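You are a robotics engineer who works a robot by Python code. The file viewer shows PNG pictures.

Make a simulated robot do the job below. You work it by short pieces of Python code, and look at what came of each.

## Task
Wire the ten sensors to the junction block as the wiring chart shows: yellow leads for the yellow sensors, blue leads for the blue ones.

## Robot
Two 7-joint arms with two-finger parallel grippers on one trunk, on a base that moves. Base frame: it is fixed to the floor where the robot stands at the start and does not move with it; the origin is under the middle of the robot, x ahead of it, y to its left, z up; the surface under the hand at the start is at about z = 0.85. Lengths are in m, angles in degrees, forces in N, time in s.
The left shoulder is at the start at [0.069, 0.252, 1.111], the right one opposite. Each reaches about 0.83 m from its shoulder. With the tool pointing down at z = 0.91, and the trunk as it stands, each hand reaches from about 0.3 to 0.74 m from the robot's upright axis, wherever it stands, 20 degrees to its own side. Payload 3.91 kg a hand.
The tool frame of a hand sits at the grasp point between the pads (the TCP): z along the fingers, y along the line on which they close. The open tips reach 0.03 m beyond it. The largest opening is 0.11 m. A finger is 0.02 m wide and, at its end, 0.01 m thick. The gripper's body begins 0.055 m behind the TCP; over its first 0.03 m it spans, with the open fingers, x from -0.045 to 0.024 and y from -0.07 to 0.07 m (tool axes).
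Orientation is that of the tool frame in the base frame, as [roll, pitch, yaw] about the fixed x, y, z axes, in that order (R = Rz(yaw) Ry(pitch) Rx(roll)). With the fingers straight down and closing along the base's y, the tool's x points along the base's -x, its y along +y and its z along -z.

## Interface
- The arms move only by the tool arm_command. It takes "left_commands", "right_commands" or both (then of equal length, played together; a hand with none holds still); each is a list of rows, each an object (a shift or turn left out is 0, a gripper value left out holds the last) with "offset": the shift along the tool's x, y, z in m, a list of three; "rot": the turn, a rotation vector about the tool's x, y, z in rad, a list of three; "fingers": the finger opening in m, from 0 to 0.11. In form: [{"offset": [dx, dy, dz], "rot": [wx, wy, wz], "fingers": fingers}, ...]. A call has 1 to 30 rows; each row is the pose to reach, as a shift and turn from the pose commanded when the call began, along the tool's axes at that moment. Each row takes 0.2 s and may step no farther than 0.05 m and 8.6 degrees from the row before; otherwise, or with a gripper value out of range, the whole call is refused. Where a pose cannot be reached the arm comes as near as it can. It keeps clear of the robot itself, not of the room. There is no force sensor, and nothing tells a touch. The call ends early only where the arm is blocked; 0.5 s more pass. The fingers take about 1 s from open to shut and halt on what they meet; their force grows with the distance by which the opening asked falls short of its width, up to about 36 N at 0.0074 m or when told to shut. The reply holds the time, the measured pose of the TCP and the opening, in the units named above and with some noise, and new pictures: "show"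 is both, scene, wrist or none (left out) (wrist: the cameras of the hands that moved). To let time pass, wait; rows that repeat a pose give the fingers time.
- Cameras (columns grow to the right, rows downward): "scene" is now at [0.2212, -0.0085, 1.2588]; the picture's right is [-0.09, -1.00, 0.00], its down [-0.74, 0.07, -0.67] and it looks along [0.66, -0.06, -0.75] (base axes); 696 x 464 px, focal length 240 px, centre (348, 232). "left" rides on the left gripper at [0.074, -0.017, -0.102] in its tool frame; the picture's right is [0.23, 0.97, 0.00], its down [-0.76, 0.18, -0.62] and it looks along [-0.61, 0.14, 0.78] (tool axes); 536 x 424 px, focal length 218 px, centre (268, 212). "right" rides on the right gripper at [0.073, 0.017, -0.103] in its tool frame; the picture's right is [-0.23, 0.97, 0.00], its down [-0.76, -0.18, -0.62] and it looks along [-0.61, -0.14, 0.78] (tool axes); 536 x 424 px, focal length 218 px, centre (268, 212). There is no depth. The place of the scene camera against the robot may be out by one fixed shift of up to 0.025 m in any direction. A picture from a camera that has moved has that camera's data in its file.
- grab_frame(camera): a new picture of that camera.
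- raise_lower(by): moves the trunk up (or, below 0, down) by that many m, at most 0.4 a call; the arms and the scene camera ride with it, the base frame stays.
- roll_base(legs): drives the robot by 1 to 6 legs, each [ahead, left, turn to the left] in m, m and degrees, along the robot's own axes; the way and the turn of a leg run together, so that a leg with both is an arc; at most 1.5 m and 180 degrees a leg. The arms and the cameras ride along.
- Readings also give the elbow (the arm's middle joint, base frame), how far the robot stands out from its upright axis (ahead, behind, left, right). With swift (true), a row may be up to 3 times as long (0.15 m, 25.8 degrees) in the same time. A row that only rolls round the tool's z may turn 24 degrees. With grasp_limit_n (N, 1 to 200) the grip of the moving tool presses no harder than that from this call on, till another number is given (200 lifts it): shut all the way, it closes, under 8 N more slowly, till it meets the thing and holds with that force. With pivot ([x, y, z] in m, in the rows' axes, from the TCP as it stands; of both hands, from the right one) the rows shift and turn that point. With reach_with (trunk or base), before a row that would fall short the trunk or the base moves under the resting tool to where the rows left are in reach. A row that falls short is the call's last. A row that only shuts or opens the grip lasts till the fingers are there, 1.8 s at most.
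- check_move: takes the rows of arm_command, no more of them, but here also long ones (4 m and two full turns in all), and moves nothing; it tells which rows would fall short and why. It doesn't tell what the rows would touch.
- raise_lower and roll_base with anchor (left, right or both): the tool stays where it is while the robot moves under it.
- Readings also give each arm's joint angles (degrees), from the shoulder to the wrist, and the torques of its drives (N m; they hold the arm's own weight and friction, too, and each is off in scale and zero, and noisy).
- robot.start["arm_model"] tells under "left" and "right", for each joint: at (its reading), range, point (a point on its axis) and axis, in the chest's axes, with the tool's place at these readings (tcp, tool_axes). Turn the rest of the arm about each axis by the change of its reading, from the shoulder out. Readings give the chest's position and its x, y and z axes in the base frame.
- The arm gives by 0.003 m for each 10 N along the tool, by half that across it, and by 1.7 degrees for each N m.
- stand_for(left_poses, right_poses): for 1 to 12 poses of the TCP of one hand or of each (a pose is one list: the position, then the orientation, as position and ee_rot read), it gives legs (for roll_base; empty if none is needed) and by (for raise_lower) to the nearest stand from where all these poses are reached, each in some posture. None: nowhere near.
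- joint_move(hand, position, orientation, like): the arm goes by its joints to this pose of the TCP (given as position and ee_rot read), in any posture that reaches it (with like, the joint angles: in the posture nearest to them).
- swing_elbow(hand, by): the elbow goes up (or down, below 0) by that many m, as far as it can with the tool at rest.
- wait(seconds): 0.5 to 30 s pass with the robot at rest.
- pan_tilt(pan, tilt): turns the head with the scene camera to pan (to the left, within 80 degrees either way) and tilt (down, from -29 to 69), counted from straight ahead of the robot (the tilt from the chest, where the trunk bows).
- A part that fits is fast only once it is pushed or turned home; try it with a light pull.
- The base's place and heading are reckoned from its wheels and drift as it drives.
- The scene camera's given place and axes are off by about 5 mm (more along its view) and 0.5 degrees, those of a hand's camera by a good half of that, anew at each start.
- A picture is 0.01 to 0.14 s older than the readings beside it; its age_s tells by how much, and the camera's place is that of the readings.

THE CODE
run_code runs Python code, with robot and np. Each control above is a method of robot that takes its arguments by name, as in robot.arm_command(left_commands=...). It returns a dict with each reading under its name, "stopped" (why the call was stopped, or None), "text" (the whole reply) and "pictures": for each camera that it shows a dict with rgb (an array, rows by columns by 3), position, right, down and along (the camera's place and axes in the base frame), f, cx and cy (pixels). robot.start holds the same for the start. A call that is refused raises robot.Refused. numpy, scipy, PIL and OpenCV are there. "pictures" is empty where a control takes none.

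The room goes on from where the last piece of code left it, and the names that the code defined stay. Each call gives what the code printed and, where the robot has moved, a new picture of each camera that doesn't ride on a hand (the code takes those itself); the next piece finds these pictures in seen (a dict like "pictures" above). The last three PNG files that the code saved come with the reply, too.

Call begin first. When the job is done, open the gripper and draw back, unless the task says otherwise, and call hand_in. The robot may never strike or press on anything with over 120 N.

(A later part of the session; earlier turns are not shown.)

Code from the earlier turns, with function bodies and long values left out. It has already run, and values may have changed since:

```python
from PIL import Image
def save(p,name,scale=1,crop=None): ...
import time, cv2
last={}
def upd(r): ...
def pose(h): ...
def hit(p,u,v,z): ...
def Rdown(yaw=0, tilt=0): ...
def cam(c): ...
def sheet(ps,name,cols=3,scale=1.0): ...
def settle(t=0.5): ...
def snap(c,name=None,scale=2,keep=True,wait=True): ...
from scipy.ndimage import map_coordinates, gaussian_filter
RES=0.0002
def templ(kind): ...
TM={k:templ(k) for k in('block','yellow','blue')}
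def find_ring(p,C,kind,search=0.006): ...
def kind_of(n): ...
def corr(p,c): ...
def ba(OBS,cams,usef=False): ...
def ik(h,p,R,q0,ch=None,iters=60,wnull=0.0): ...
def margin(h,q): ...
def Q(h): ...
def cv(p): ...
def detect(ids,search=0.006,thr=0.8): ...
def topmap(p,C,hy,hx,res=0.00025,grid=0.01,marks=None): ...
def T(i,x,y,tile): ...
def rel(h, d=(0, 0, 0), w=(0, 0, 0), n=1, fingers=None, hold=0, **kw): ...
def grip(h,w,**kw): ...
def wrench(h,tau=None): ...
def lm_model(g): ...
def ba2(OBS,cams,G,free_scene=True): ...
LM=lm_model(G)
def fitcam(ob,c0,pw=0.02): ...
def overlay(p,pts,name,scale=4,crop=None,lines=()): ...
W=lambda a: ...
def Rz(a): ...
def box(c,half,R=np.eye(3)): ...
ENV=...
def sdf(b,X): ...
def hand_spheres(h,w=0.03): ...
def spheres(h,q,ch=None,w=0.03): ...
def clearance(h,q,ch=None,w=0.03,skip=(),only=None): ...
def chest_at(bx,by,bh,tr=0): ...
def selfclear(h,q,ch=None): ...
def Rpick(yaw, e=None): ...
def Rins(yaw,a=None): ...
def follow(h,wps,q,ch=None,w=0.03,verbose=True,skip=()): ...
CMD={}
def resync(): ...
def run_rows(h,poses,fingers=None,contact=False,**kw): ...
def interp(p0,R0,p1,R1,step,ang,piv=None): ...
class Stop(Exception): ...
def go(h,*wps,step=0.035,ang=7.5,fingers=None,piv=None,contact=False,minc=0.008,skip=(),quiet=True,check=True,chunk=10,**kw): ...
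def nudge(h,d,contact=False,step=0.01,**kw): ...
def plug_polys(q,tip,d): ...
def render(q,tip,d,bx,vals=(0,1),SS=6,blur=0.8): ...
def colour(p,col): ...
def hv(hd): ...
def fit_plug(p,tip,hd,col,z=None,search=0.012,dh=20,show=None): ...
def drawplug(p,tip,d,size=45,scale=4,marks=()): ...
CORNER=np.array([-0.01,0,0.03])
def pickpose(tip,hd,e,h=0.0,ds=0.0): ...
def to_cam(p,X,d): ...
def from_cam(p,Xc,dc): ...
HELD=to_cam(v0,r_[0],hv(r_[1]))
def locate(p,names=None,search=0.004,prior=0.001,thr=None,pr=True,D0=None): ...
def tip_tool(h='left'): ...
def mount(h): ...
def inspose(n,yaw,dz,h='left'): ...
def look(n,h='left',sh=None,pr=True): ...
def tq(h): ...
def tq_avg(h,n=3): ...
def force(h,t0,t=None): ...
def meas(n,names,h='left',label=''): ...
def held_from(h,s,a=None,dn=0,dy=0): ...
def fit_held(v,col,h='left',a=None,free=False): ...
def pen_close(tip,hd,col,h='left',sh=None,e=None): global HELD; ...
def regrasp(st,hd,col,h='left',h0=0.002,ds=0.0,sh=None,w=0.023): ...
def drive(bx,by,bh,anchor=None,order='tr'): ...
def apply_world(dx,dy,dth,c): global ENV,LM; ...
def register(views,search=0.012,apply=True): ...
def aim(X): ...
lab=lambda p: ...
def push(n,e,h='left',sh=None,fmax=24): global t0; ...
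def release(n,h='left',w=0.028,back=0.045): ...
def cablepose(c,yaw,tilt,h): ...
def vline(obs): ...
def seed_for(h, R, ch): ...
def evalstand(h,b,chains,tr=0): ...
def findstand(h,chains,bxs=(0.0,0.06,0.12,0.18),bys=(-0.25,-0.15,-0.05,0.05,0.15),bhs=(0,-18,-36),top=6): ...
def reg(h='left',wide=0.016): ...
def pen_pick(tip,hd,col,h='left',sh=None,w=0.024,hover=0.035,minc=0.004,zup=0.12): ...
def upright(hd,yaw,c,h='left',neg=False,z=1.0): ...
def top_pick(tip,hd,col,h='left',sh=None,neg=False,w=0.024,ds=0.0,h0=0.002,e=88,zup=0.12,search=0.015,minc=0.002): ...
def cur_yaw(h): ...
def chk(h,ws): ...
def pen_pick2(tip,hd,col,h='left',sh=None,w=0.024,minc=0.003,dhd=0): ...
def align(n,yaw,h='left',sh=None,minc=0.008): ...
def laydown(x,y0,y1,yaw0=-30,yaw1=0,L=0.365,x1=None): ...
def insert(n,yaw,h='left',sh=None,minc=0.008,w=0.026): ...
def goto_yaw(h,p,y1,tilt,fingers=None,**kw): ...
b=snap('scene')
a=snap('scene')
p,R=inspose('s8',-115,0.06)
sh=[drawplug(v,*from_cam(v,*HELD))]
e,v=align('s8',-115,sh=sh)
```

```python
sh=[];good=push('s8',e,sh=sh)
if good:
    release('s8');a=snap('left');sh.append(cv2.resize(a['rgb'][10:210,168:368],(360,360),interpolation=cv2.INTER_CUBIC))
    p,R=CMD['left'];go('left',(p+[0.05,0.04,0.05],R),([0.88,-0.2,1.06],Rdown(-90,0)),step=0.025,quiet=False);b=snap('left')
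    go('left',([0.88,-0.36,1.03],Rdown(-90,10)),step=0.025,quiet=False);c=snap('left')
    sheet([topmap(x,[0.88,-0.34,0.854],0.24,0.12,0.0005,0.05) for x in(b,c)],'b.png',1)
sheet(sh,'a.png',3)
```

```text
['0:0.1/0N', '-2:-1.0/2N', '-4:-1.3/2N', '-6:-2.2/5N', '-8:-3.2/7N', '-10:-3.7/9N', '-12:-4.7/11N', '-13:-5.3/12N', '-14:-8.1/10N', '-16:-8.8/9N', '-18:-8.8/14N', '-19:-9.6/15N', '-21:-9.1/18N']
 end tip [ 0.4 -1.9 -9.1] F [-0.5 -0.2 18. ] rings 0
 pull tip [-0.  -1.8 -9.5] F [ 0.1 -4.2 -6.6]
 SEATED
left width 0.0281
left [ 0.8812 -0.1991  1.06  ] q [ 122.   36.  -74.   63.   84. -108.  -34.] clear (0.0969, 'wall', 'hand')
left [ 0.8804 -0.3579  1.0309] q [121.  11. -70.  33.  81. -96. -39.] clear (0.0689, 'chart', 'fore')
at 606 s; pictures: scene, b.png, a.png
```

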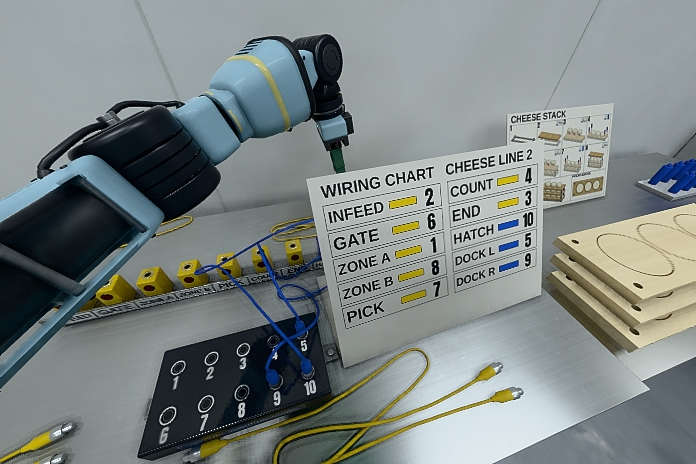

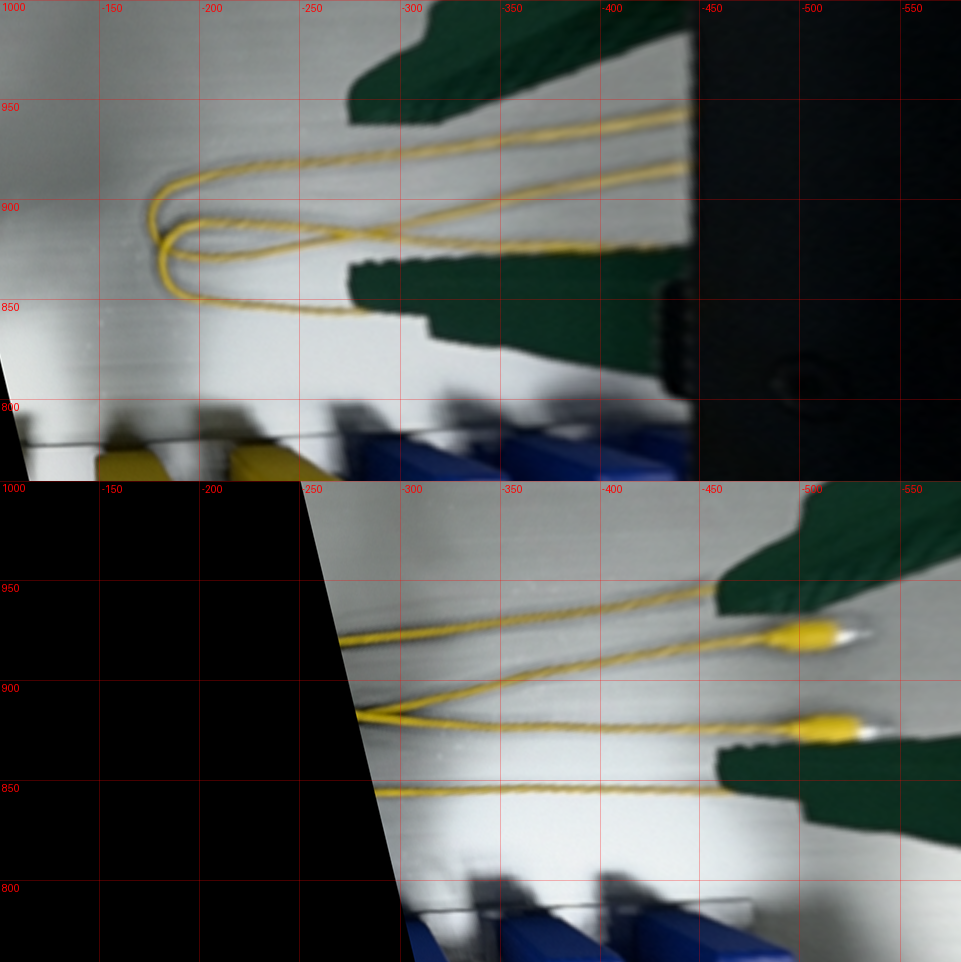

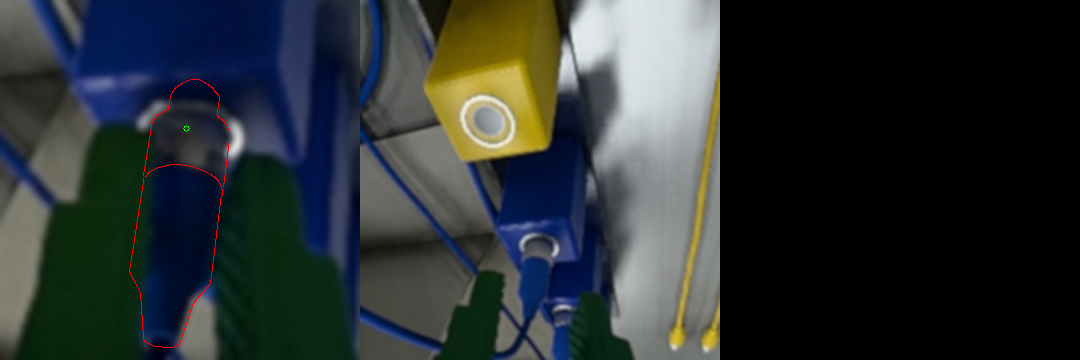

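```python
go('left',([0.88,-0.22,1.05],Rdown(-60,0)),([0.88,-0.18,1.0],Rdown(0,0)),fingers=0.02)
go('left',([0.91,-0.18,0.94],Rdown(10,0)),quiet=False)
v=snap('left');Image.fromarray(topmap(v,[0.875,-0.2,0.853],0.06,0.045,0.0002,0.01)).save('a.png')
```

```text
left [ 0.9107 -0.1795  0.9396] q [108.  37. -70.  59.  76. -98.  59.] clear (0.0778, 'table', 'hand')
at 611 s; pictures: scene, a.png
```

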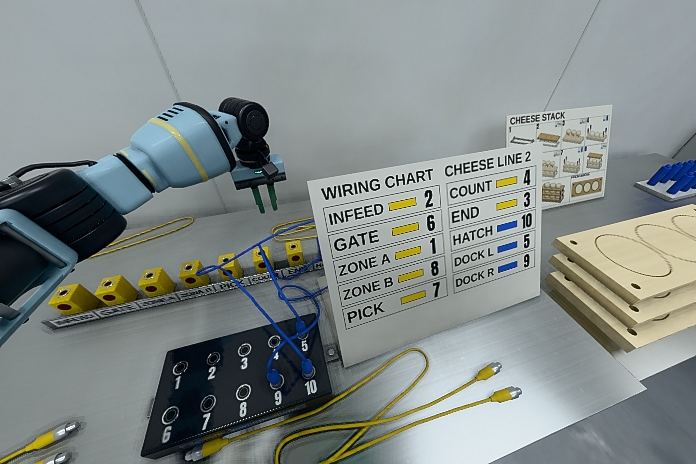

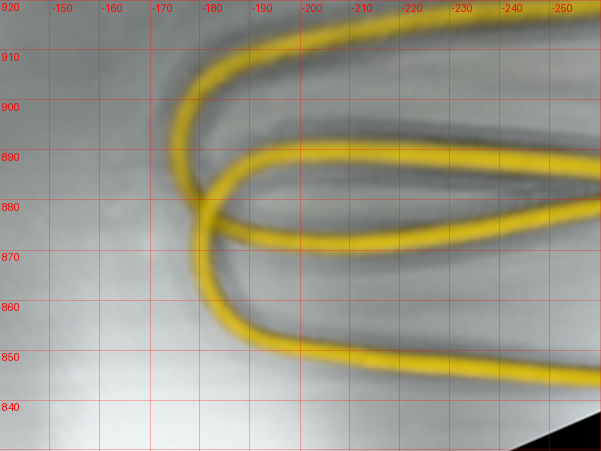

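```python
c=[0.8545,-0.1885]
go('left',cablepose(c,48,0,0.03),fingers=0.014)
go('left',cablepose(c,48,0,0.0012),step=0.01,skip=['table'],minc=0.003)
grip('left',0.0);nudge('left',[0,0,0.02]);a=snap('left')
go('left',([0.88,-0.16,1.0],Rdown(30,10)),([0.89,-0.10,1.15],Rdown(10,30)),([0.88,-0.02,1.33],Rdown(0,55)),step=0.02,quiet=False);s=snap('scene')
go('left',([0.78,0.10,1.34],Rdown(-20,72)),step=0.025,quiet=False)
drive(0.06,-0.03,-6,'left','rt');print(pose('left')[0],Q('left'));upd(robot.pan_tilt(pan=10,tilt=38));vs=reg(None,0.02)
sheet([a['rgb'][:280],s['rgb'][20:300,:536]],'a.png',2,1.2)
```

```text
left width 0.0029
left [ 0.8802 -0.0187  1.3297] q [ 142.   61.  -66.   94.   57. -103.   45.] clear (0.147, 'wall', 'hand')
left [0.78   0.0991 1.3408] q [140.  94. -53. 114.  80. -81.  26.] clear (0.2011, 'block', 'upper')
base [0.0699, -0.0256, -6.3] stopped: None []
[0.7841 0.094  1.339 ] [135.2  35.  -69.6  78.6  61.4 -60.6  33.6]
register [ 2.36 -4.16 -0.45 -0.05  0.09 -0.16] [('sp1', 0.0), ('sp2', 0.0), ('sp3', 0.1), ('sp4', 0.0), ('sp6', 0.0), ('sp7', 0.1), ('sp8', 0.0), ('ss3', 0.1), ('ss4', 0.1), ('ss5', 0.0)]
at 635 s; pictures: scene, a.png
```

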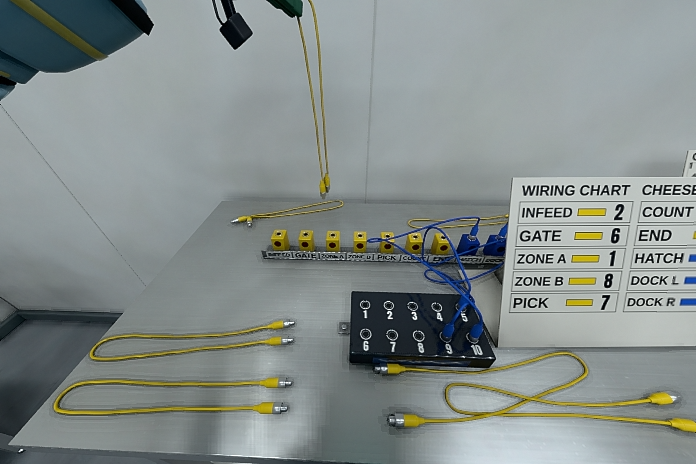

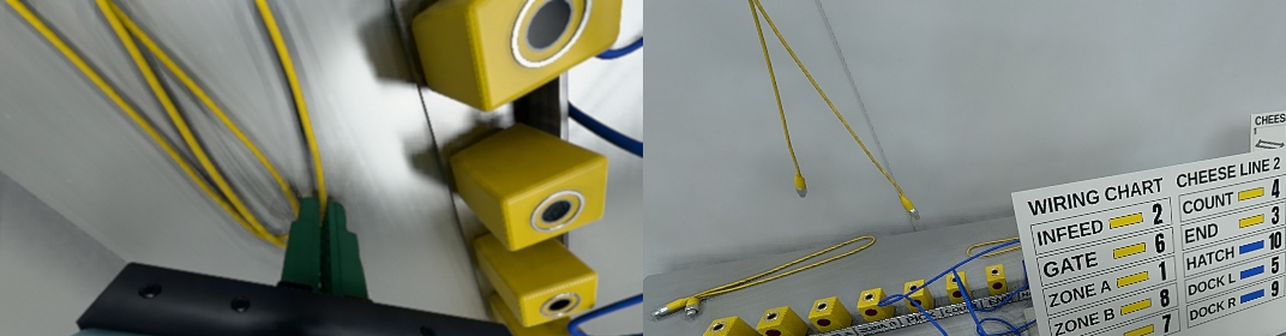

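```python
def lay(x,y0=0.02,y1=0.425,**kw):
    w_=laydown(x,y0,y1,**kw)
    go('left',(w_[0][0]+[0,0.03,0.11],w_[0][1]),(w_[0][0]+[0,0.02,0.03],w_[0][1]),step=0.02);settle(1.0)
    go('left',*w_[1:],step=0.02,skip=['table'],quiet=False)
    go('left',cablepose([kw.get('x1') or x,y1],kw.get('yaw1',0),5,0.004),step=0.01,skip=['table'])
    grip('left',0.024);nudge('left',[0,0,0.06],step=0.02)
lay(0.63)
go('left',([0.60,0.3,1.05],Rdown(30,0)))
s=snap('scene');Image.fromarray(topmap(s,[0.62,0.08,0.856],0.38,0.16,0.0006,0.05)).save('b.png')
```

```text
left [0.6274 0.4243 0.8946] q [107.  73. -85.  88.  85. -80.  22.] clear (0.0337, 'table', 'hand')
left width 0.0239
at 655 s; pictures: scene, b.png
```

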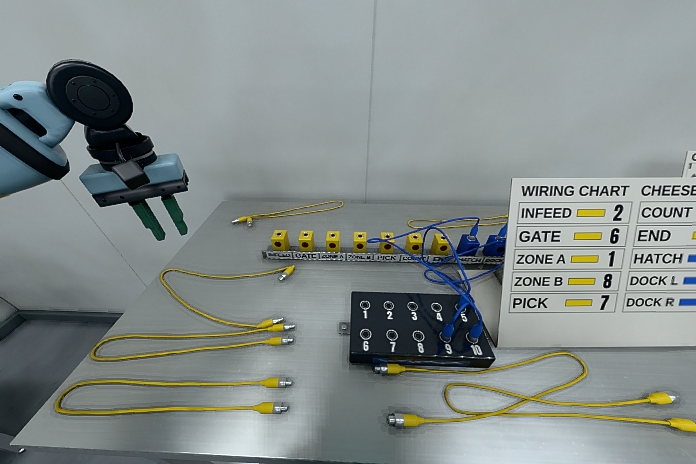

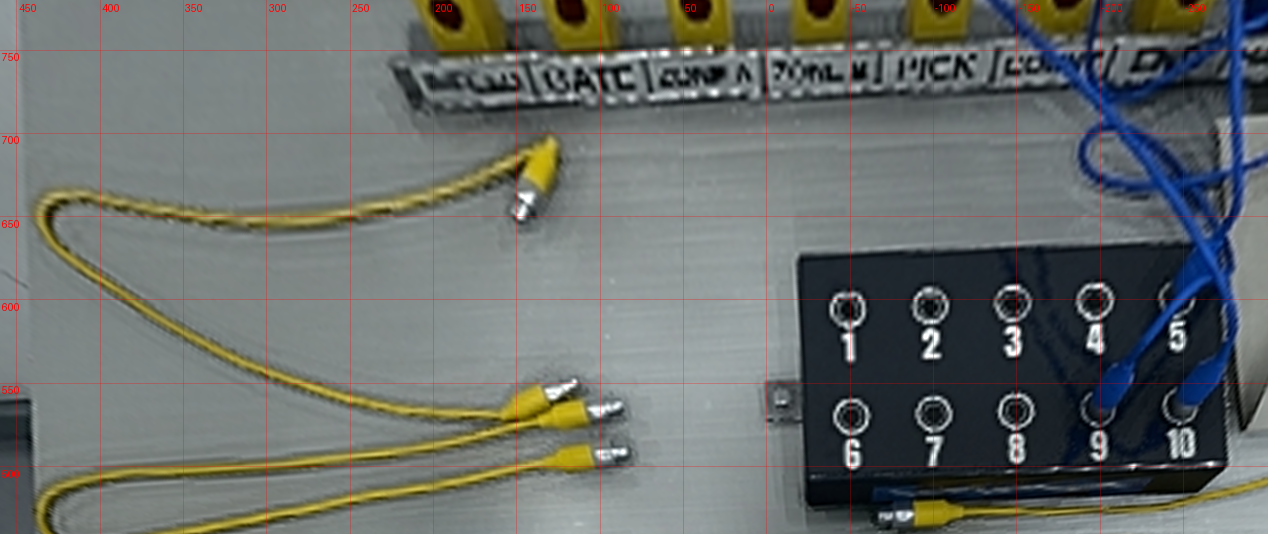

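```python
def relay(st,hd,col,h='left',h0=0.002,ds=0.0,sh=None,w=0.026):
    go(h,pickpose(st,hd,88,h0+0.0005,ds),step=0.01,skip=['table'],minc=0.002)
    grip(h,w);nudge(h,[0,0,0.025])
    v=snap(h);r=fit_plug(v,st,hd,col,show=sh,search=0.016,dh=40);print(r)
    if r[2]<0.55: raise Stop('plug not found')
    return r
sh=[];r_=top_pick([0.648,0.149],158,'y',sh=sh,neg=True,ds=-0.008,w=0.022,h0=0.003)
go('left',pickpose([0.665,0.13],-150,88,0.025,-0.008),pickpose([0.665,0.10],-100,88,0.02,-0.008),pickpose([0.65,0.05],-88,88,0.012,-0.008),step=0.02,skip=['table'],quiet=False)
r_=relay([0.65,0.05],-92,'y',h0=0.003,ds=-0.008,sh=sh)
sheet([cv2.resize(x,(270,270)) for x in sh],'a.png',5)
```

```text
left [0.6694 0.1407 0.9208] q [111.  36. -84.  81.  85. -94.  29.] clear (0.0354, 'sensors', 'hand')
(array([0.6457, 0.1497, 0.857 ]), np.float64(156.0770551396872), 0.61, 0.202)
(array([0.6459, 0.1495, 0.857 ]), np.float64(156.45417479039637), 0.61, 0.197)
left width 0.0131
left [0.6492 0.0724 0.8915] q [105.  30. -81.  84.  80. -90. 151.] clear (0.0296, 'table', 'hand')
left width 0.0263
(array([0.6502, 0.0506, 0.857 ]), np.float64(-91.0109784982102), 0.75, 0.169)
at 670 s; pictures: scene, a.png
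```

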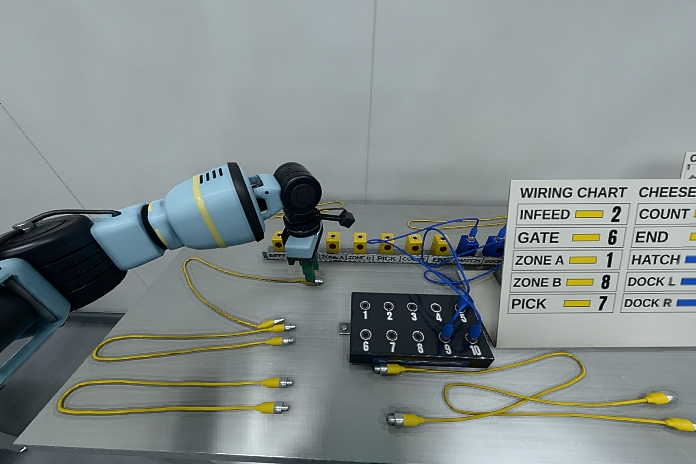

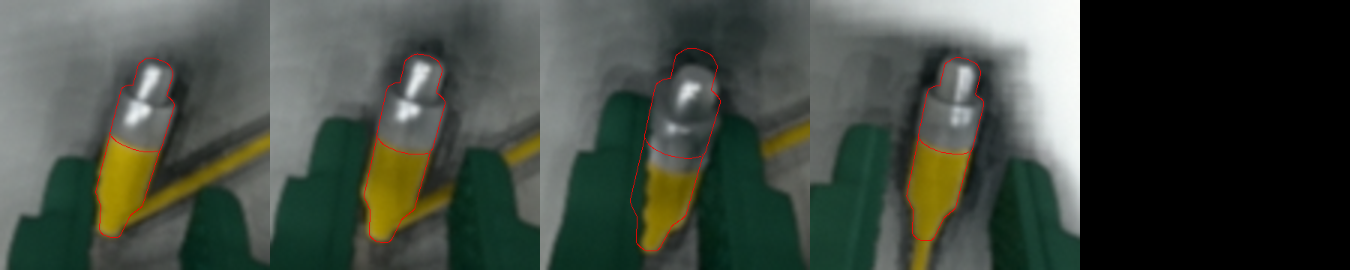

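```python
def zoom(v,half=120,cy=130): return cv2.resize(v['rgb'][cy-half:cy+half,268-half:268+half],(360,360),interpolation=cv2.INTER_CUBIC)
sh=[];go('left',pickpose(r_[0],r_[1],60,0.032),piv=CORNER,skip=['table'])
v0=pen_pick2(r_[0],r_[1],'y',sh=sh)
upright(-91,-60,[0.58,-0.03,1.02])
p,R=inspose('p4',-60,0.05);go('left',(p+[0,0.06,0.02],R),(p,R),step=0.025,quiet=False)
v=snap('left');sh.append(zoom(v));sheet(sh,'a.png',4)
```

```text
left [0.6518 0.0995 0.9047] q [ 79.  46. -55.  84. 119. -63. 111.] clear (0.0182, 'sensors', 'hand')
(array([0.6523, 0.0504, 0.857 ]), np.float64(-88.8572208623225), 0.78, 0.083)
(array([0.6519, 0.052 , 0.857 ]), np.float64(-89.23233812375898), 0.71, 0.11)
left width 0.0131
held s 29.8 0.205 z 0.8736
left [ 0.5805 -0.0304  1.0198] q [114.  34. -78. 111.  80. -73.  23.] clear (0.1201, 'block', 'hand')
left [ 0.5673 -0.1703  0.9866] q [114.  12. -83.  96.  72. -71.  32.] clear (0.0902, 'block', 'hand')
at 689 s; pictures: scene, a.png
```

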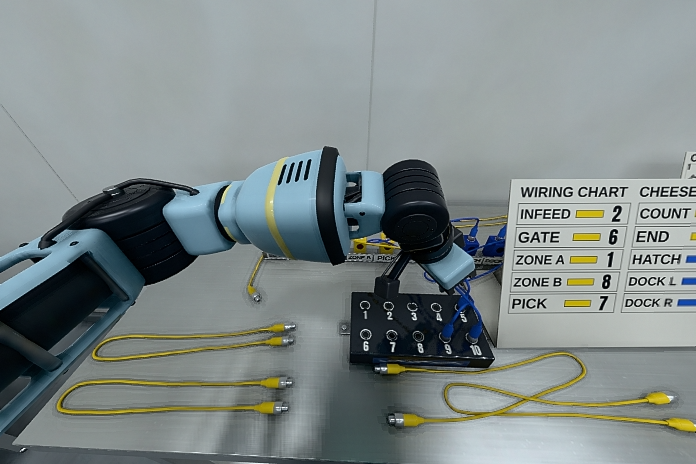

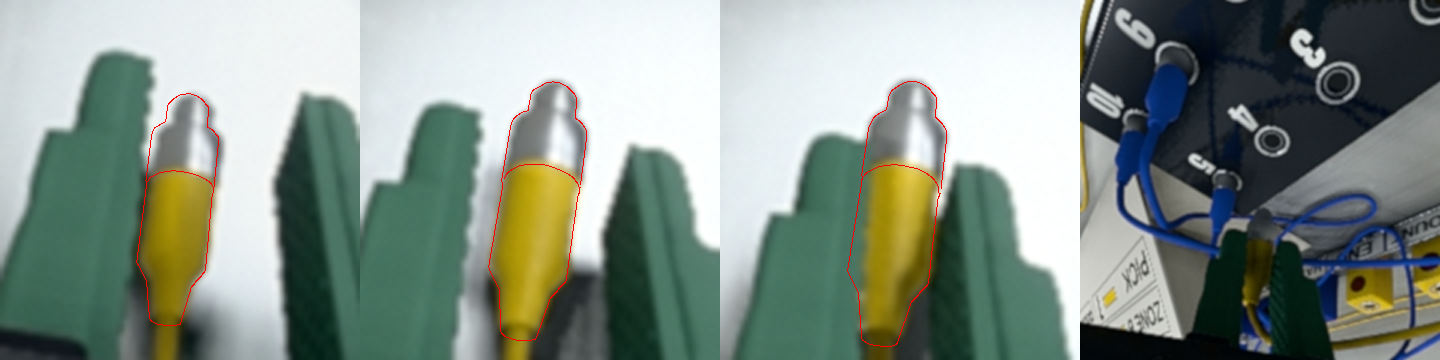

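```python
def park(h='left',d=(-0.02,0.04,0.08),p=(0.52,0.12,1.14),yaw=-20):
    p0,R=CMD[h];go(h,(p0+d,R),(p,Rdown(yaw,20)),step=0.025)
sh=[];insert('p4',-60,sh=sh);park(p=(0.5,0.25,1.14))
sheet(sh,'a.png',3);s=snap('scene');save(s,'b.png',4,(210,190,520,370))
```

```text
left [ 0.5669 -0.1699  0.9621] q [111.  12. -84.  96.  70. -69.  32.] clear (0.0648, 'block', 'hand')
 look 3 [ 0.3  1.  25. ] mean [ 0.3  1.  25. ]
 look 4 [ 0.3 -0.1 16.2] mean [ 0.3 -0.1 16.2]
 rings ['p2 0.92 0.1', 'p3 0.91 0.1', 'p4 0.89 0.1', 'p8 0.91 0.3'] D [ 0.3  0.9 -0.9]
 look 4 [ 0.4 -0.  12. ] mean [ 0.4 -0.  12. ]
['0:-0.0/0N', '-2:-0.8/1N', '-4:-2.2/4N', '-6:-2.8/6N', '-8:-3.9/8N', '-10:-4.5/9N', '-12:-5.0/11N', '-13:-7.7/9N', '-14:-9.0/9N', '-16:-9.3/12N', '-18:-9.5/15N', '-19:-9.4/18N']
 end tip [ 0.  -0.5 -9.4] F [-0.3  1.1 18.1] rings 3
 pull tip [-0.1 -0.4 -9.4] F [ 2.  -3.9 -6. ]
 SEATED
left width 0.0262
at 709 s; pictures: scene, a.png, b.png
```

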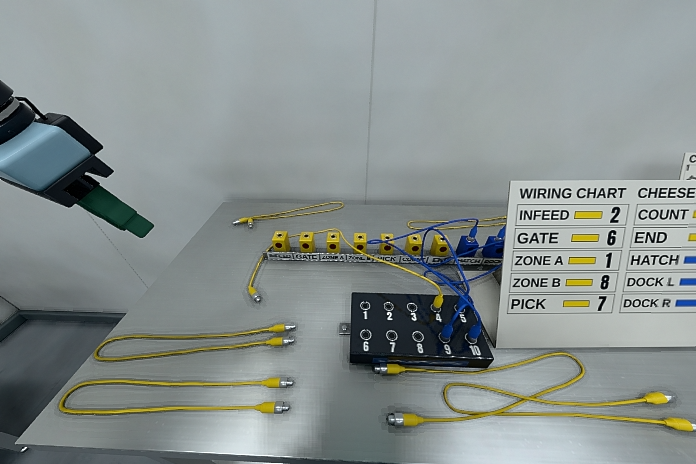

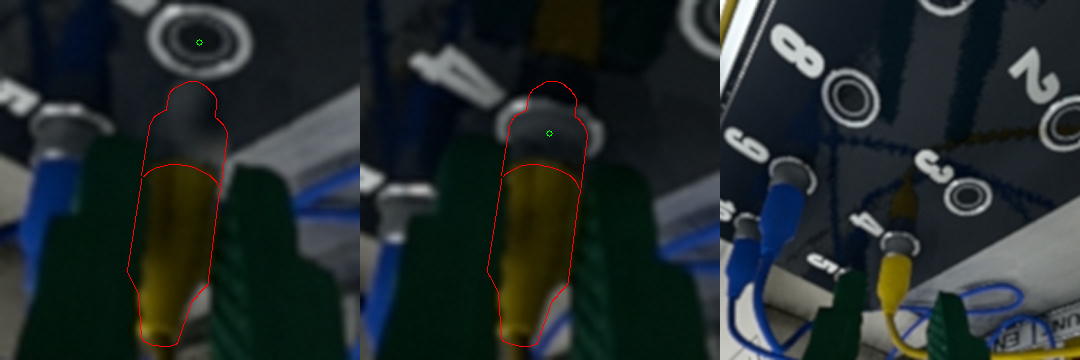

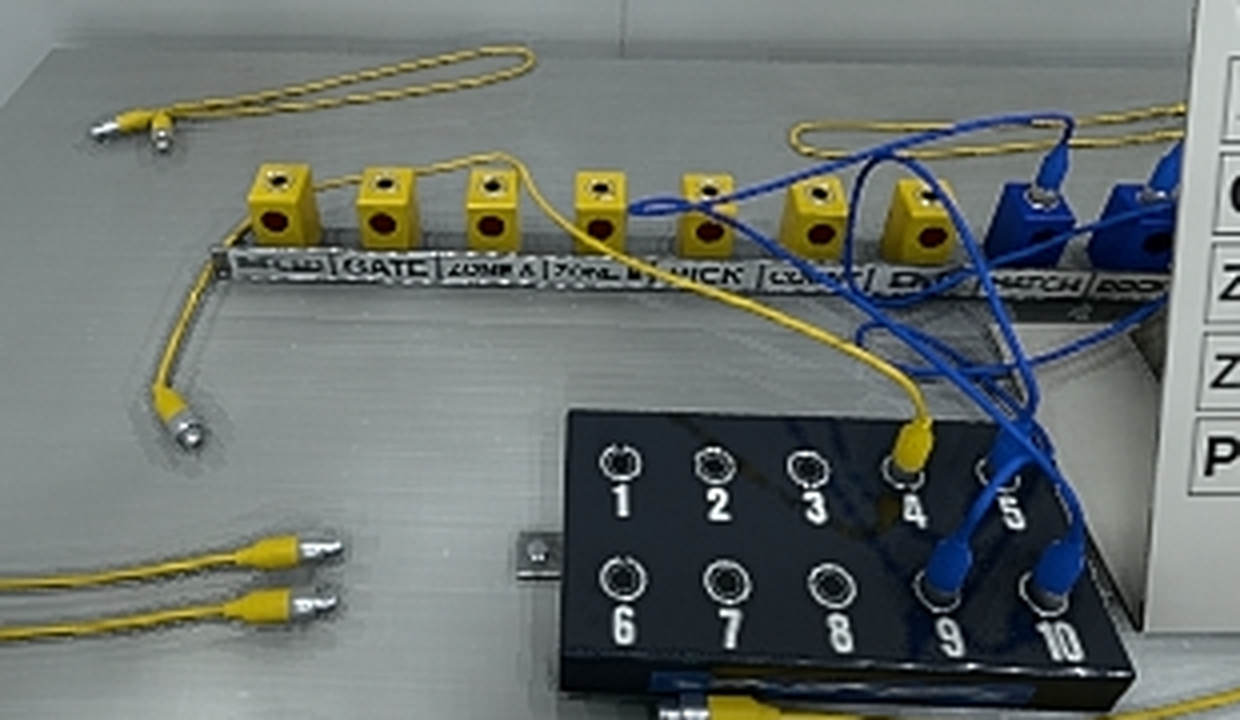

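```python
sb=ENV['sensors'];ENV['rail']=(sb[0]+sb[2]@[-0.008,0,-0.02],np.array([0.03,0.355,0.012]),sb[2])
def sfit(s,u0,v0_,u1,v1,col='y'):
    a=hit(cv(s),u0,v0_,.857);b=hit(cv(s),u1,v1,.857);hd=np.degrees(np.arctan2(a[1]-b[1],a[0]-b[0]));r=fit_plug(s,a,hd,col);print(a,round(hd),r);return r
rA=sfit(s,210+190/4,190+438/4,210+160/4,190+385/4)
ws=[pickpose(rA[0],rA[1],88,0.1),pickpose(rA[0],rA[1],60,0.1),pickpose(rA[0],rA[1],30,0.035),pickpose(rA[0],rA[1],30,0.0)]
_=follow('left',ws,Q('left'),skip=['table']);print(chk('left',ws))
```

```text
[0.5933 0.1845 0.857 ] -138 (array([0.5895, 0.1807, 0.857 ]), np.float64(-137.06099188234137), 0.59, 0.132)
[0.612 0.202 0.98 ] True (0.1048, 'sensors', 'hand') 13 0.146 [112.  52. -78.  99.  91. -98.  96.]
[0.619 0.208 0.981] True (0.0998, 'sensors', 'hand') 12 0.269 [ 108.   49.  -74.   78.  112. -103.   83.]
[0.625 0.214 0.908] True (0.0286, 'sensors', 'hand') 1 0.249 [  98.   38.  -76.   45.  129. -114.   64.]
[0.625 0.214 0.873] True (0.013, 'rail', 'hand') 2 0.243 [  96.   35.  -77.   40.  127. -113.   59.]
every row is in reach
at 709 s; pictures: scene
```

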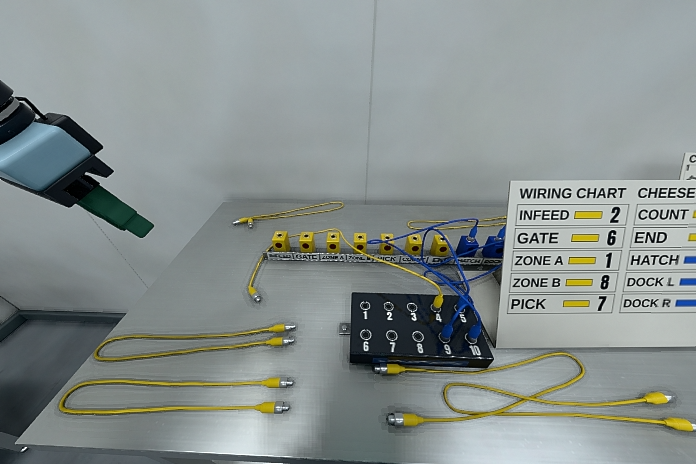

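```python
o=findstand('left',[(43,[pickpose(rA[0],rA[1],60,0.1),pickpose(rA[0],rA[1],30)]),(-115,[inspose('s6',-115,0.06),inspose('s6',-115,-0.01)])],bxs=(0.12,0.18),bys=(-0.15,-0.07,0.0,0.07),bhs=(0,-15,-30),top=4)
```

```text
0.73 (0.18, -0.07, -15) [117.  86. -82. 115. 123. -97.  90.] [102.  79. -94.  92. 141. -94.  63.] [116.  25. -72.  74. 106. -87. -49.] [110.  26. -74.  76. 103. -81. -52.]
0.72 (0.12, 0.0, -30) [118.  97. -83. 115. 123. -94.  93.] [ 106.   90. -102.   93.  146.  -88.   62.] [117.  35. -71.  68. 105. -87. -51.] [110.  36. -73.  70. 103. -80. -53.]
0.72 (0.12, 0.07, -30) [117.  88. -81. 117. 122. -89. 103.] [101.  83. -95.  97. 146. -81.  70.] [119.  22. -72.  53. 103. -86. -53.] [112.  23. -73.  56. 101. -80. -55.]
0.72 (0.18, 0.0, -15) [116.  78. -80. 118. 122. -91. 100.] [ 98.  73. -89.  98. 141. -86.  72.] [118.  13. -72.  62. 104. -86. -50.] [111.  14. -74.  64. 101. -80. -52.]
at 709 s; pictures: none, as the robot has not moved
```

```python
go('left',([0.55,0.22,1.08],Rdown(10,0)))
drive(0.17,-0.05,-12);upd(robot.pan_tilt(pan=12,tilt=42));vs=reg(None,0.016)
sh=[];goto_yaw('left',pickpose(rA[0],rA[1],80,0.13)[0],rA[1]+180,-10,fingers=0.024)
go('left',pickpose(rA[0],rA[1],55,0.10))
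v0=pen_pick2(rA[0],rA[1],'y',sh=sh)
p,R=CMD['left'];go('left',(p+[0.02,0.0,0.1],Rdown(43,-45)),([0.66,0.22,1.08],Rdown(20,-10)),([0.62,0.2,1.08],Rdown(-40,10)),step=0.025)
a=snap('scene');sheet(sh,'a.png',3)
```

```text
base [0.1635, -0.0499, -11.9] stopped: None []
register [-0.67  1.31  0.19  0.02 -0.03  0.05] [('sp1', 0.1), ('sp2', 0.0), ('sp3', 0.0), ('sp6', 0.0), ('sp7', 0.0), ('sp8', 0.0), ('ss1', 0.1), ('ss2', 0.0), ('ss3', 0.1), ('ss4', 0.0), ('ss5', 0.0), ('ss6', 0.1), ('ss7', 0.0)]
left [0.6258 0.2123 0.9055] q [ 97.  69. -86.  87. 140. -96.  68.] clear (0.0246, 'sensors', 'hand')
(array([0.5875, 0.1809, 0.857 ]), np.float64(-132.91620676337948), 0.77, 0.088)
(array([0.5865, 0.1822, 0.857 ]), np.float64(-135.52540276084136), 0.73, 0.109)
left width 0.0132
held s 29.0 0.109 z 0.8737
at 728 s; pictures: scene, a.png
```

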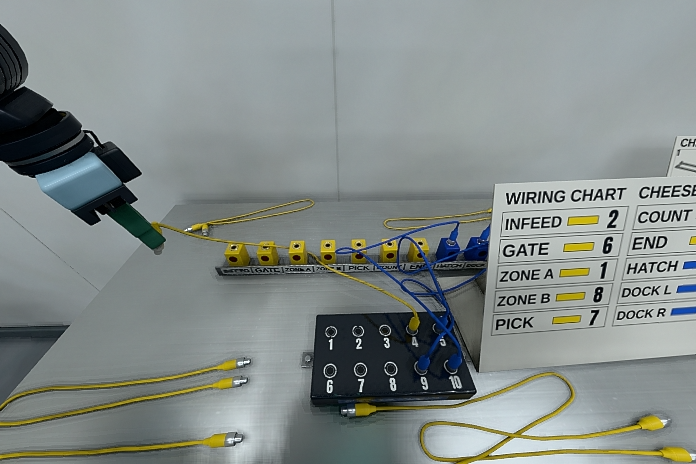

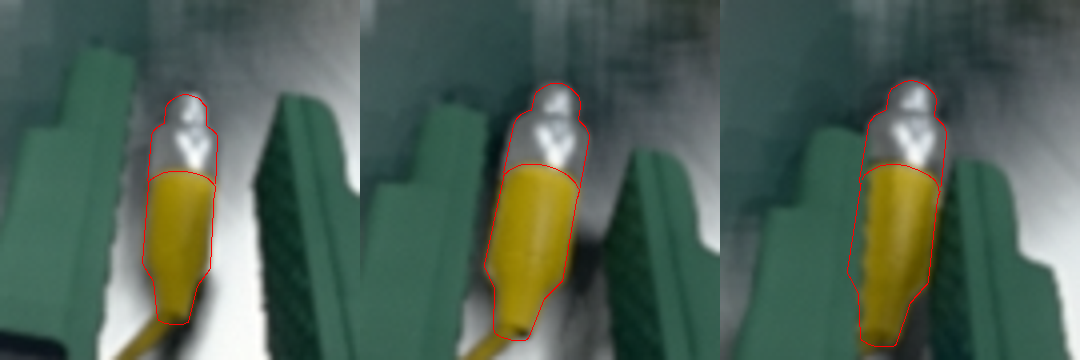

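```python
go('left',([0.66,0.12,1.06],Rdown(-90,25)),([0.76,0.0,1.06],Rins(-115)),step=0.025);a=snap('scene')
p,R=inspose('s6',-115,0.05);go('left',(p+[0.03,0.03,0.04],R),(p,R),step=0.02,quiet=False)
v=snap('left');sheet([a['rgb'][130:410,170:520],v['rgb'][:280]],'a.png',2,1.4)
```

```text
left [ 0.7644 -0.1497  1.0113] q [113.  15. -74.  61. 105. -85. -58.] clear (0.087, 'sensors', 'hand')
at 736 s; pictures: scene, a.png
```

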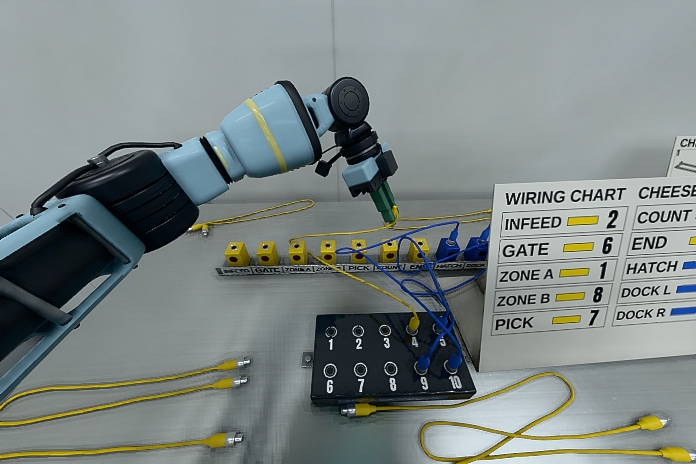

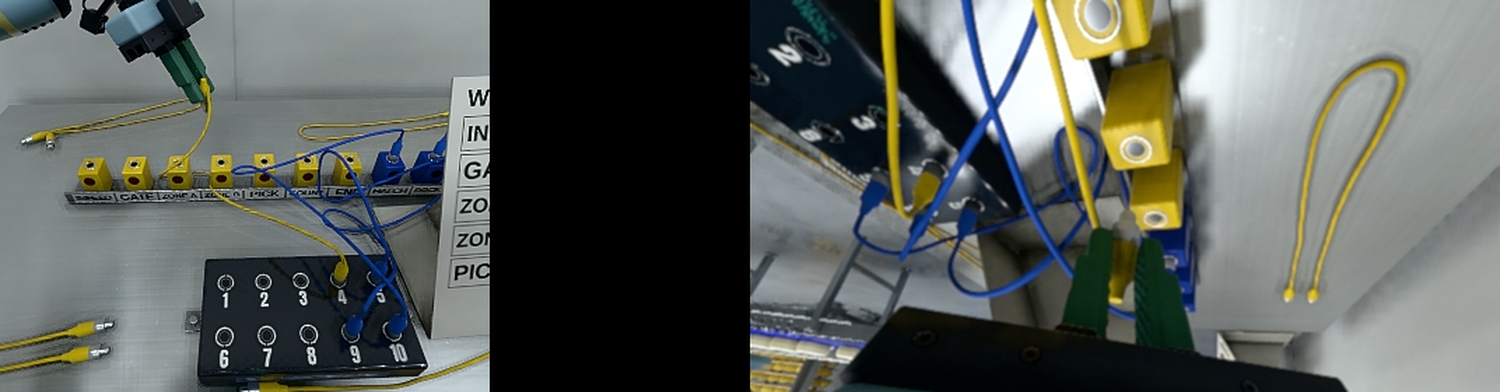

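```python
_n=int(round(0.0114/RES));_a=np.arange(-_n,_n+1)*RES;_r=np.hypot(*np.meshgrid(_a,_a))
TM['ychroma']=(gaussian_filter((1.0*(_r<0.0061)+0.9*(abs(_r-0.0092)<0.001)).astype(np.float32),0.0006/RES),(_r<=0.0114).astype(np.float32))
if 'find_ring0' not in globals(): find_ring0=find_ring
def find_ring(p,C,kind,search=0.006):
    f=find_ring0(p,C,kind,search)
    if kind=='yellow' and (f is None or f[2]<0.95) and p.get('cam')!='scene':
        q=dict(p);c=((1-colour(p,'y'))*255).astype(np.uint8);q['rgb']=np.dstack([c,c,c])
        g=find_ring0(q,C,'ychroma',search)
        if g and g[2]>0.78: return g[0],g[1],0.95
    return f
q=cv(v);c_=((1-colour(v,'y'))*255).astype(np.uint8);q2=dict(q);q2['rgb']=np.dstack([c_]*3)
for n in('s6','s7'):
    a=find_ring0(q,LM[n],'yellow');b=find_ring0(q2,LM[n],'ychroma');print(n,a and((a[0]-LM[n])*1000,a[2]),b and((b[0]-LM[n])*1000,b[2]))
sh=[];insert('s6',-115,sh=sh)
p,R=CMD['left'];go('left',(p+[0.05,0.03,0.05],R),([0.84,-0.03,1.1],Rdown(-80,10)),step=0.025,quiet=False)
sheet(sh,'a.png',3);s=snap('scene');save(s,'b.png',4,(210,190,520,380))
```

```text
s6 (array([ 0.5562, -0.2992,  0.    ]), 0.9283153414726257) (array([-0.2476, -0.2153,  0.    ]), 0.8371683955192566)
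s7 (array([0.3603, 0.549 , 0.    ]), 0.928360641002655) (array([-0.3671, -0.3993,  0.    ]), 0.6261991262435913)
left [ 0.7658 -0.1507  0.9856] q [111.  15. -75.  61. 104. -83. -59.] clear (0.0611, 'sensors', 'hand')
 look 2 [ 1.2  0.5 23.8] mean [ 1.2  0.5 23.8]
 look 2 [ 0.5  0.4 16.2] mean [ 0.3  0.3 16.2]
 rings ['s5 0.95 0.1', 's6 0.95 0.3'] D [ 0.7  0.1 -0.7]
 look 2 [ 0.4  0.5 11.8] mean [ 0.1  0.2 11.9]
['0:0.1/0N', '-2:-1.6/3N', '-4:-2.2/3N', '-6:-2.7/6N', '-8:-3.9/8N', '-10:-5.4/10N', '-12:-5.7/11N', '-13:-8.1/10N', '-14:-9.0/10N', '-16:-9.0/13N', '-18:-9.0/15N', '-19:-9.7/18N']
 end tip [-0.3 -0.5 -9.7] F [-0.   2.1 18. ] rings 1
 pull tip [-0.3 -0.4 -9.9] F [ 0.  -1.5 -3.2]
 SEATED
left width 0.0264
left [ 0.8388 -0.0288  1.0995] q [128.  19. -82.  52.  97. -97. -33.] clear (0.1366, 'wall', 'hand')
at 754 s; pictures: scene, a.png, b.png
```

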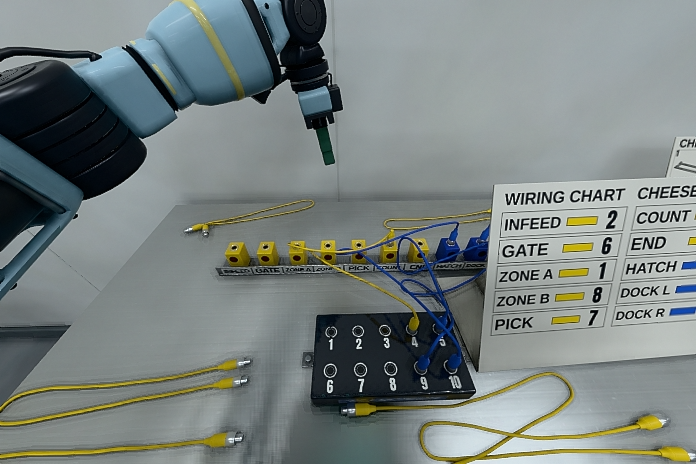

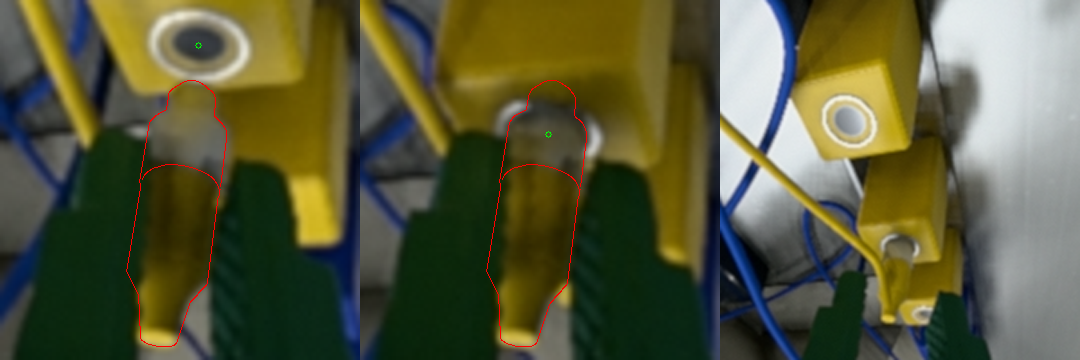

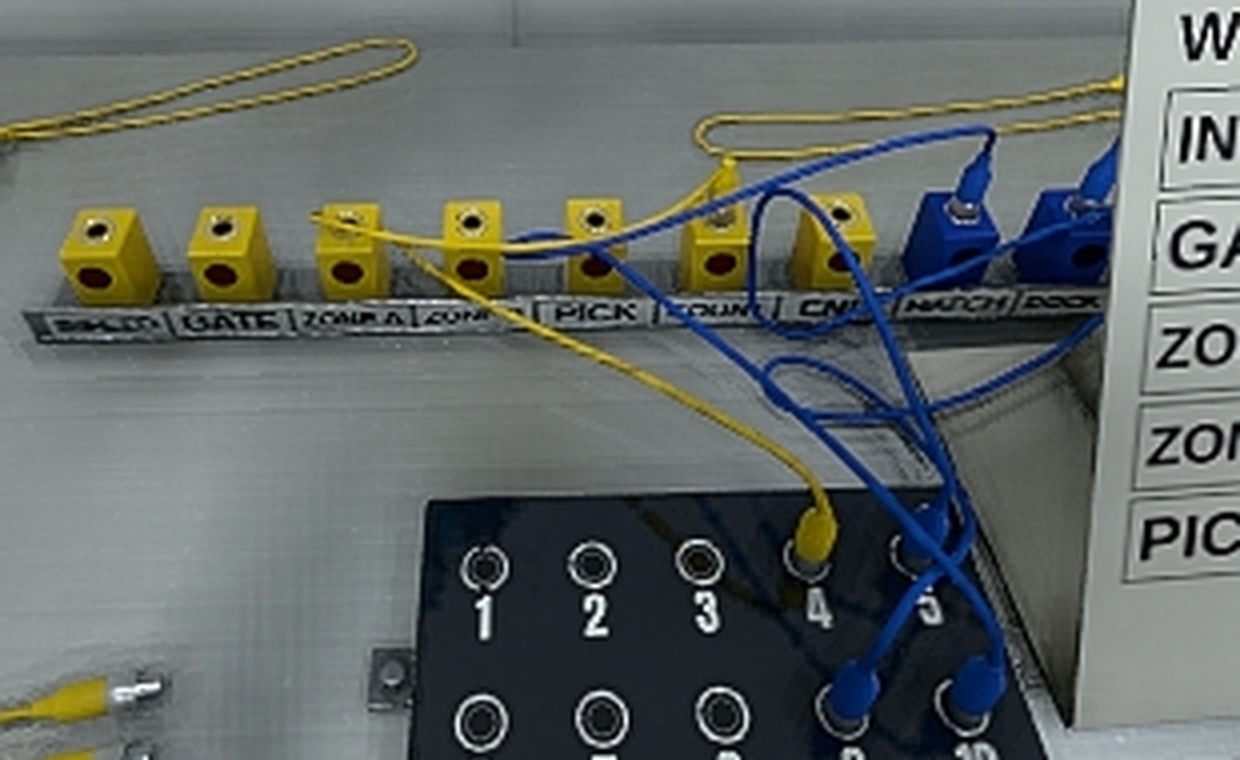

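```python
go('left',([0.80,0.0,1.1],Rdown(-30,10)))
drive(0.19,-0.13,-24);upd(robot.pan_tilt(pan=15,tilt=42));vs=reg(None,0.016)
go('left',([0.88,-0.17,1.03],Rdown(0,5)),([0.92,-0.176,0.94],Rdown(0,5)),fingers=0.02,quiet=False)
v=snap('left');Image.fromarray(topmap(v,[0.89,-0.19,0.852],0.05,0.04,0.0002,0.01)).save('a.png')
```

```text
base [0.1893, -0.1335, -23.7] stopped: None []
register [-0.03  2.37  0.27  0.   -0.05  0.04] [('sp1', 0.2), ('sp2', 0.1), ('sp3', 0.0), ('sp6', 0.0), ('sp7', 0.1), ('sp8', 0.0), ('ss2', 0.2), ('ss4', 0.1), ('ss5', 0.1), ('ss7', 0.1)]
left [ 0.9222 -0.1763  0.9393] q [115.  22. -88.  48.  84. -87.  49.] clear (0.0778, 'table', 'hand')
at 763 s; pictures: scene, a.png
```

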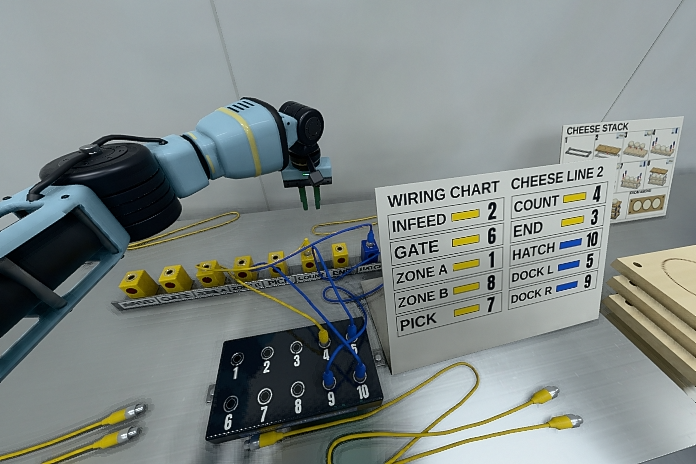

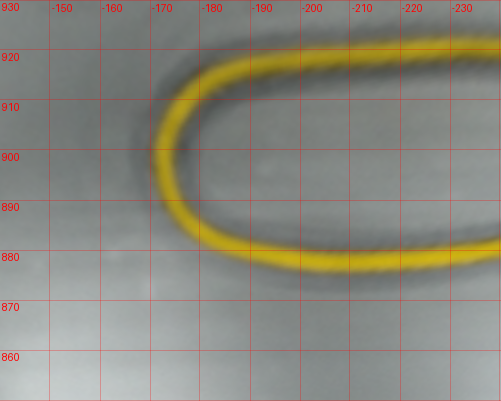

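```python
def pinch(c,yaw=0,tilt=5,w=0.018,h0=-0.0005):
    go('left',cablepose(c,yaw,tilt,0.03),fingers=w)
    go('left',cablepose(c,yaw,tilt,0.002),step=0.01,skip=['table'],minc=0.003);nudge('left',[0,0,h0-0.002],contact=True)
    grip('left',0.0)
    if not 0.002<last['left_grip_width']<0.0045: raise Stop('pinch width')
    nudge('left',[0,0,0.02])
pinch([0.898,-0.173])
go('left',([0.90,-0.13,1.0],Rdown(0,15)),([0.90,-0.06,1.15],Rdown(0,30)),([0.88,0.05,1.33],Rdown(0,55)),step=0.02,quiet=False)
go('left',([0.80,0.25,1.34],Rdown(-10,70)),step=0.025,quiet=False);s=snap('scene')
drive(0.06,-0.03,-6,'left','rt');print(pose('left')[0],Q('left'));upd(robot.pan_tilt(pan=10,tilt=38));vs=reg(None,0.02)
go('left',([0.61,0.22,1.33],Rdown(-20,62)),step=0.025);settle(1.0)
w_=laydown(0.625,0.04,0.425)
go('left',(w_[0][0]+[0,0.02,0.03],w_[0][1]),step=0.02);settle(1.5)
a=snap('scene');save(a,'a.png',2.5,(200,100,520,380))
```

```text
left width 0.0031
left [0.8802 0.05   1.3282] q [151.  60. -82.  94.  64. -94.  48.] clear (0.1456, 'wall', 'hand')
left [0.8005 0.25   1.3402] q [153.  94. -70. 106.  76. -80.  20.] clear (0.2163, 'wall', 'hand')
base [0.0605, -0.0258, -6.3] stopped: None []
[0.8019 0.2428 1.3404] [137.3  46.4 -74.3  74.1  66.3 -59.2  26.6]
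register [ 0.34 -4.08 -0.52 -0.01  0.09  0.24] [('sp1', 0.1), ('sp2', 0.1), ('sp3', 0.1), ('sp6', 0.0), ('sp7', 0.1), ('sp8', 0.0)]
at 795 s; pictures: scene, a.png
```

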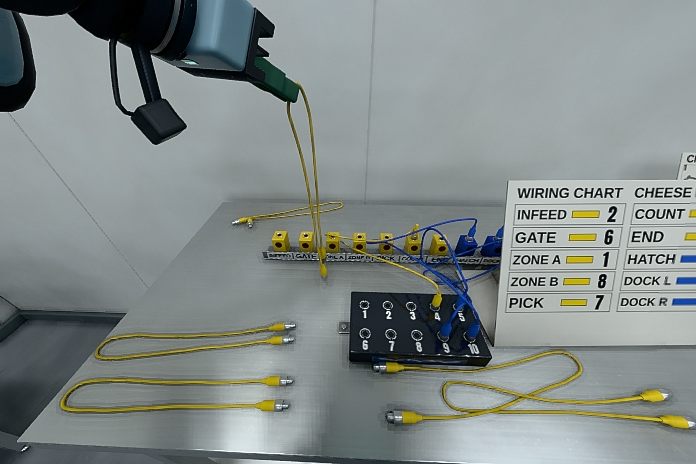

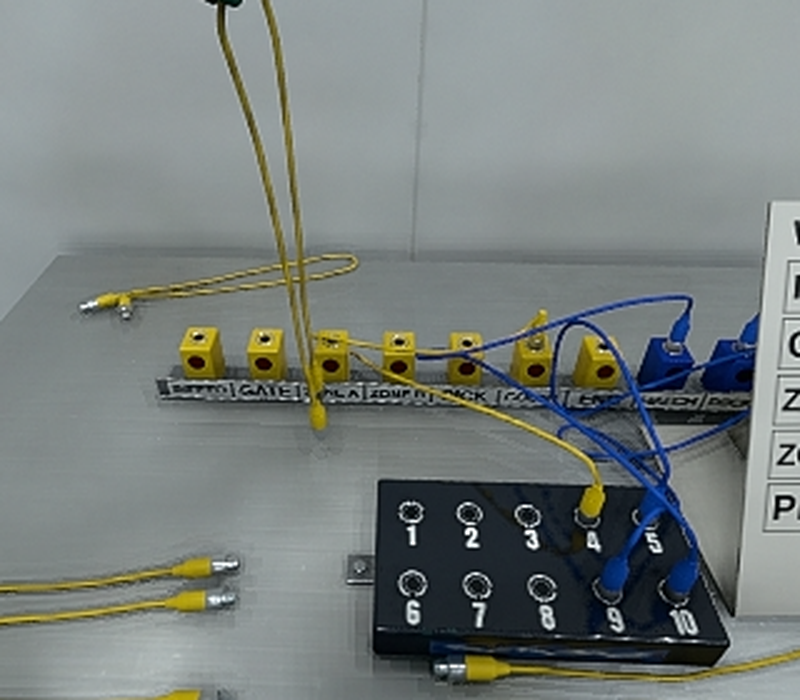

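```python
w_=laydown(0.625,0.01,0.425,L=0.355)
go('left',(w_[0][0]+[0,0,0.02],w_[0][1]),w_[0],step=0.012)
go('left',*w_[1:],step=0.02,skip=['table'],quiet=False)
go('left',cablepose([0.625,0.425],0,5,0.004),step=0.01,skip=['table'])
grip('left',0.024);nudge('left',[0,0,0.06],step=0.02)
go('left',([0.60,0.3,1.05],Rdown(30,0)))
s=snap('scene');Image.fromarray(topmap(s,[0.62,0.16,0.856],0.3,0.14,0.0007,0.05)).save('b.png')
```

```text
left [0.623  0.4233 0.8944] q [104.  72. -86.  87.  85. -78.  22.] clear (0.0312, 'table', 'hand')
left width 0.0238
at 812 s; pictures: scene, b.png
```

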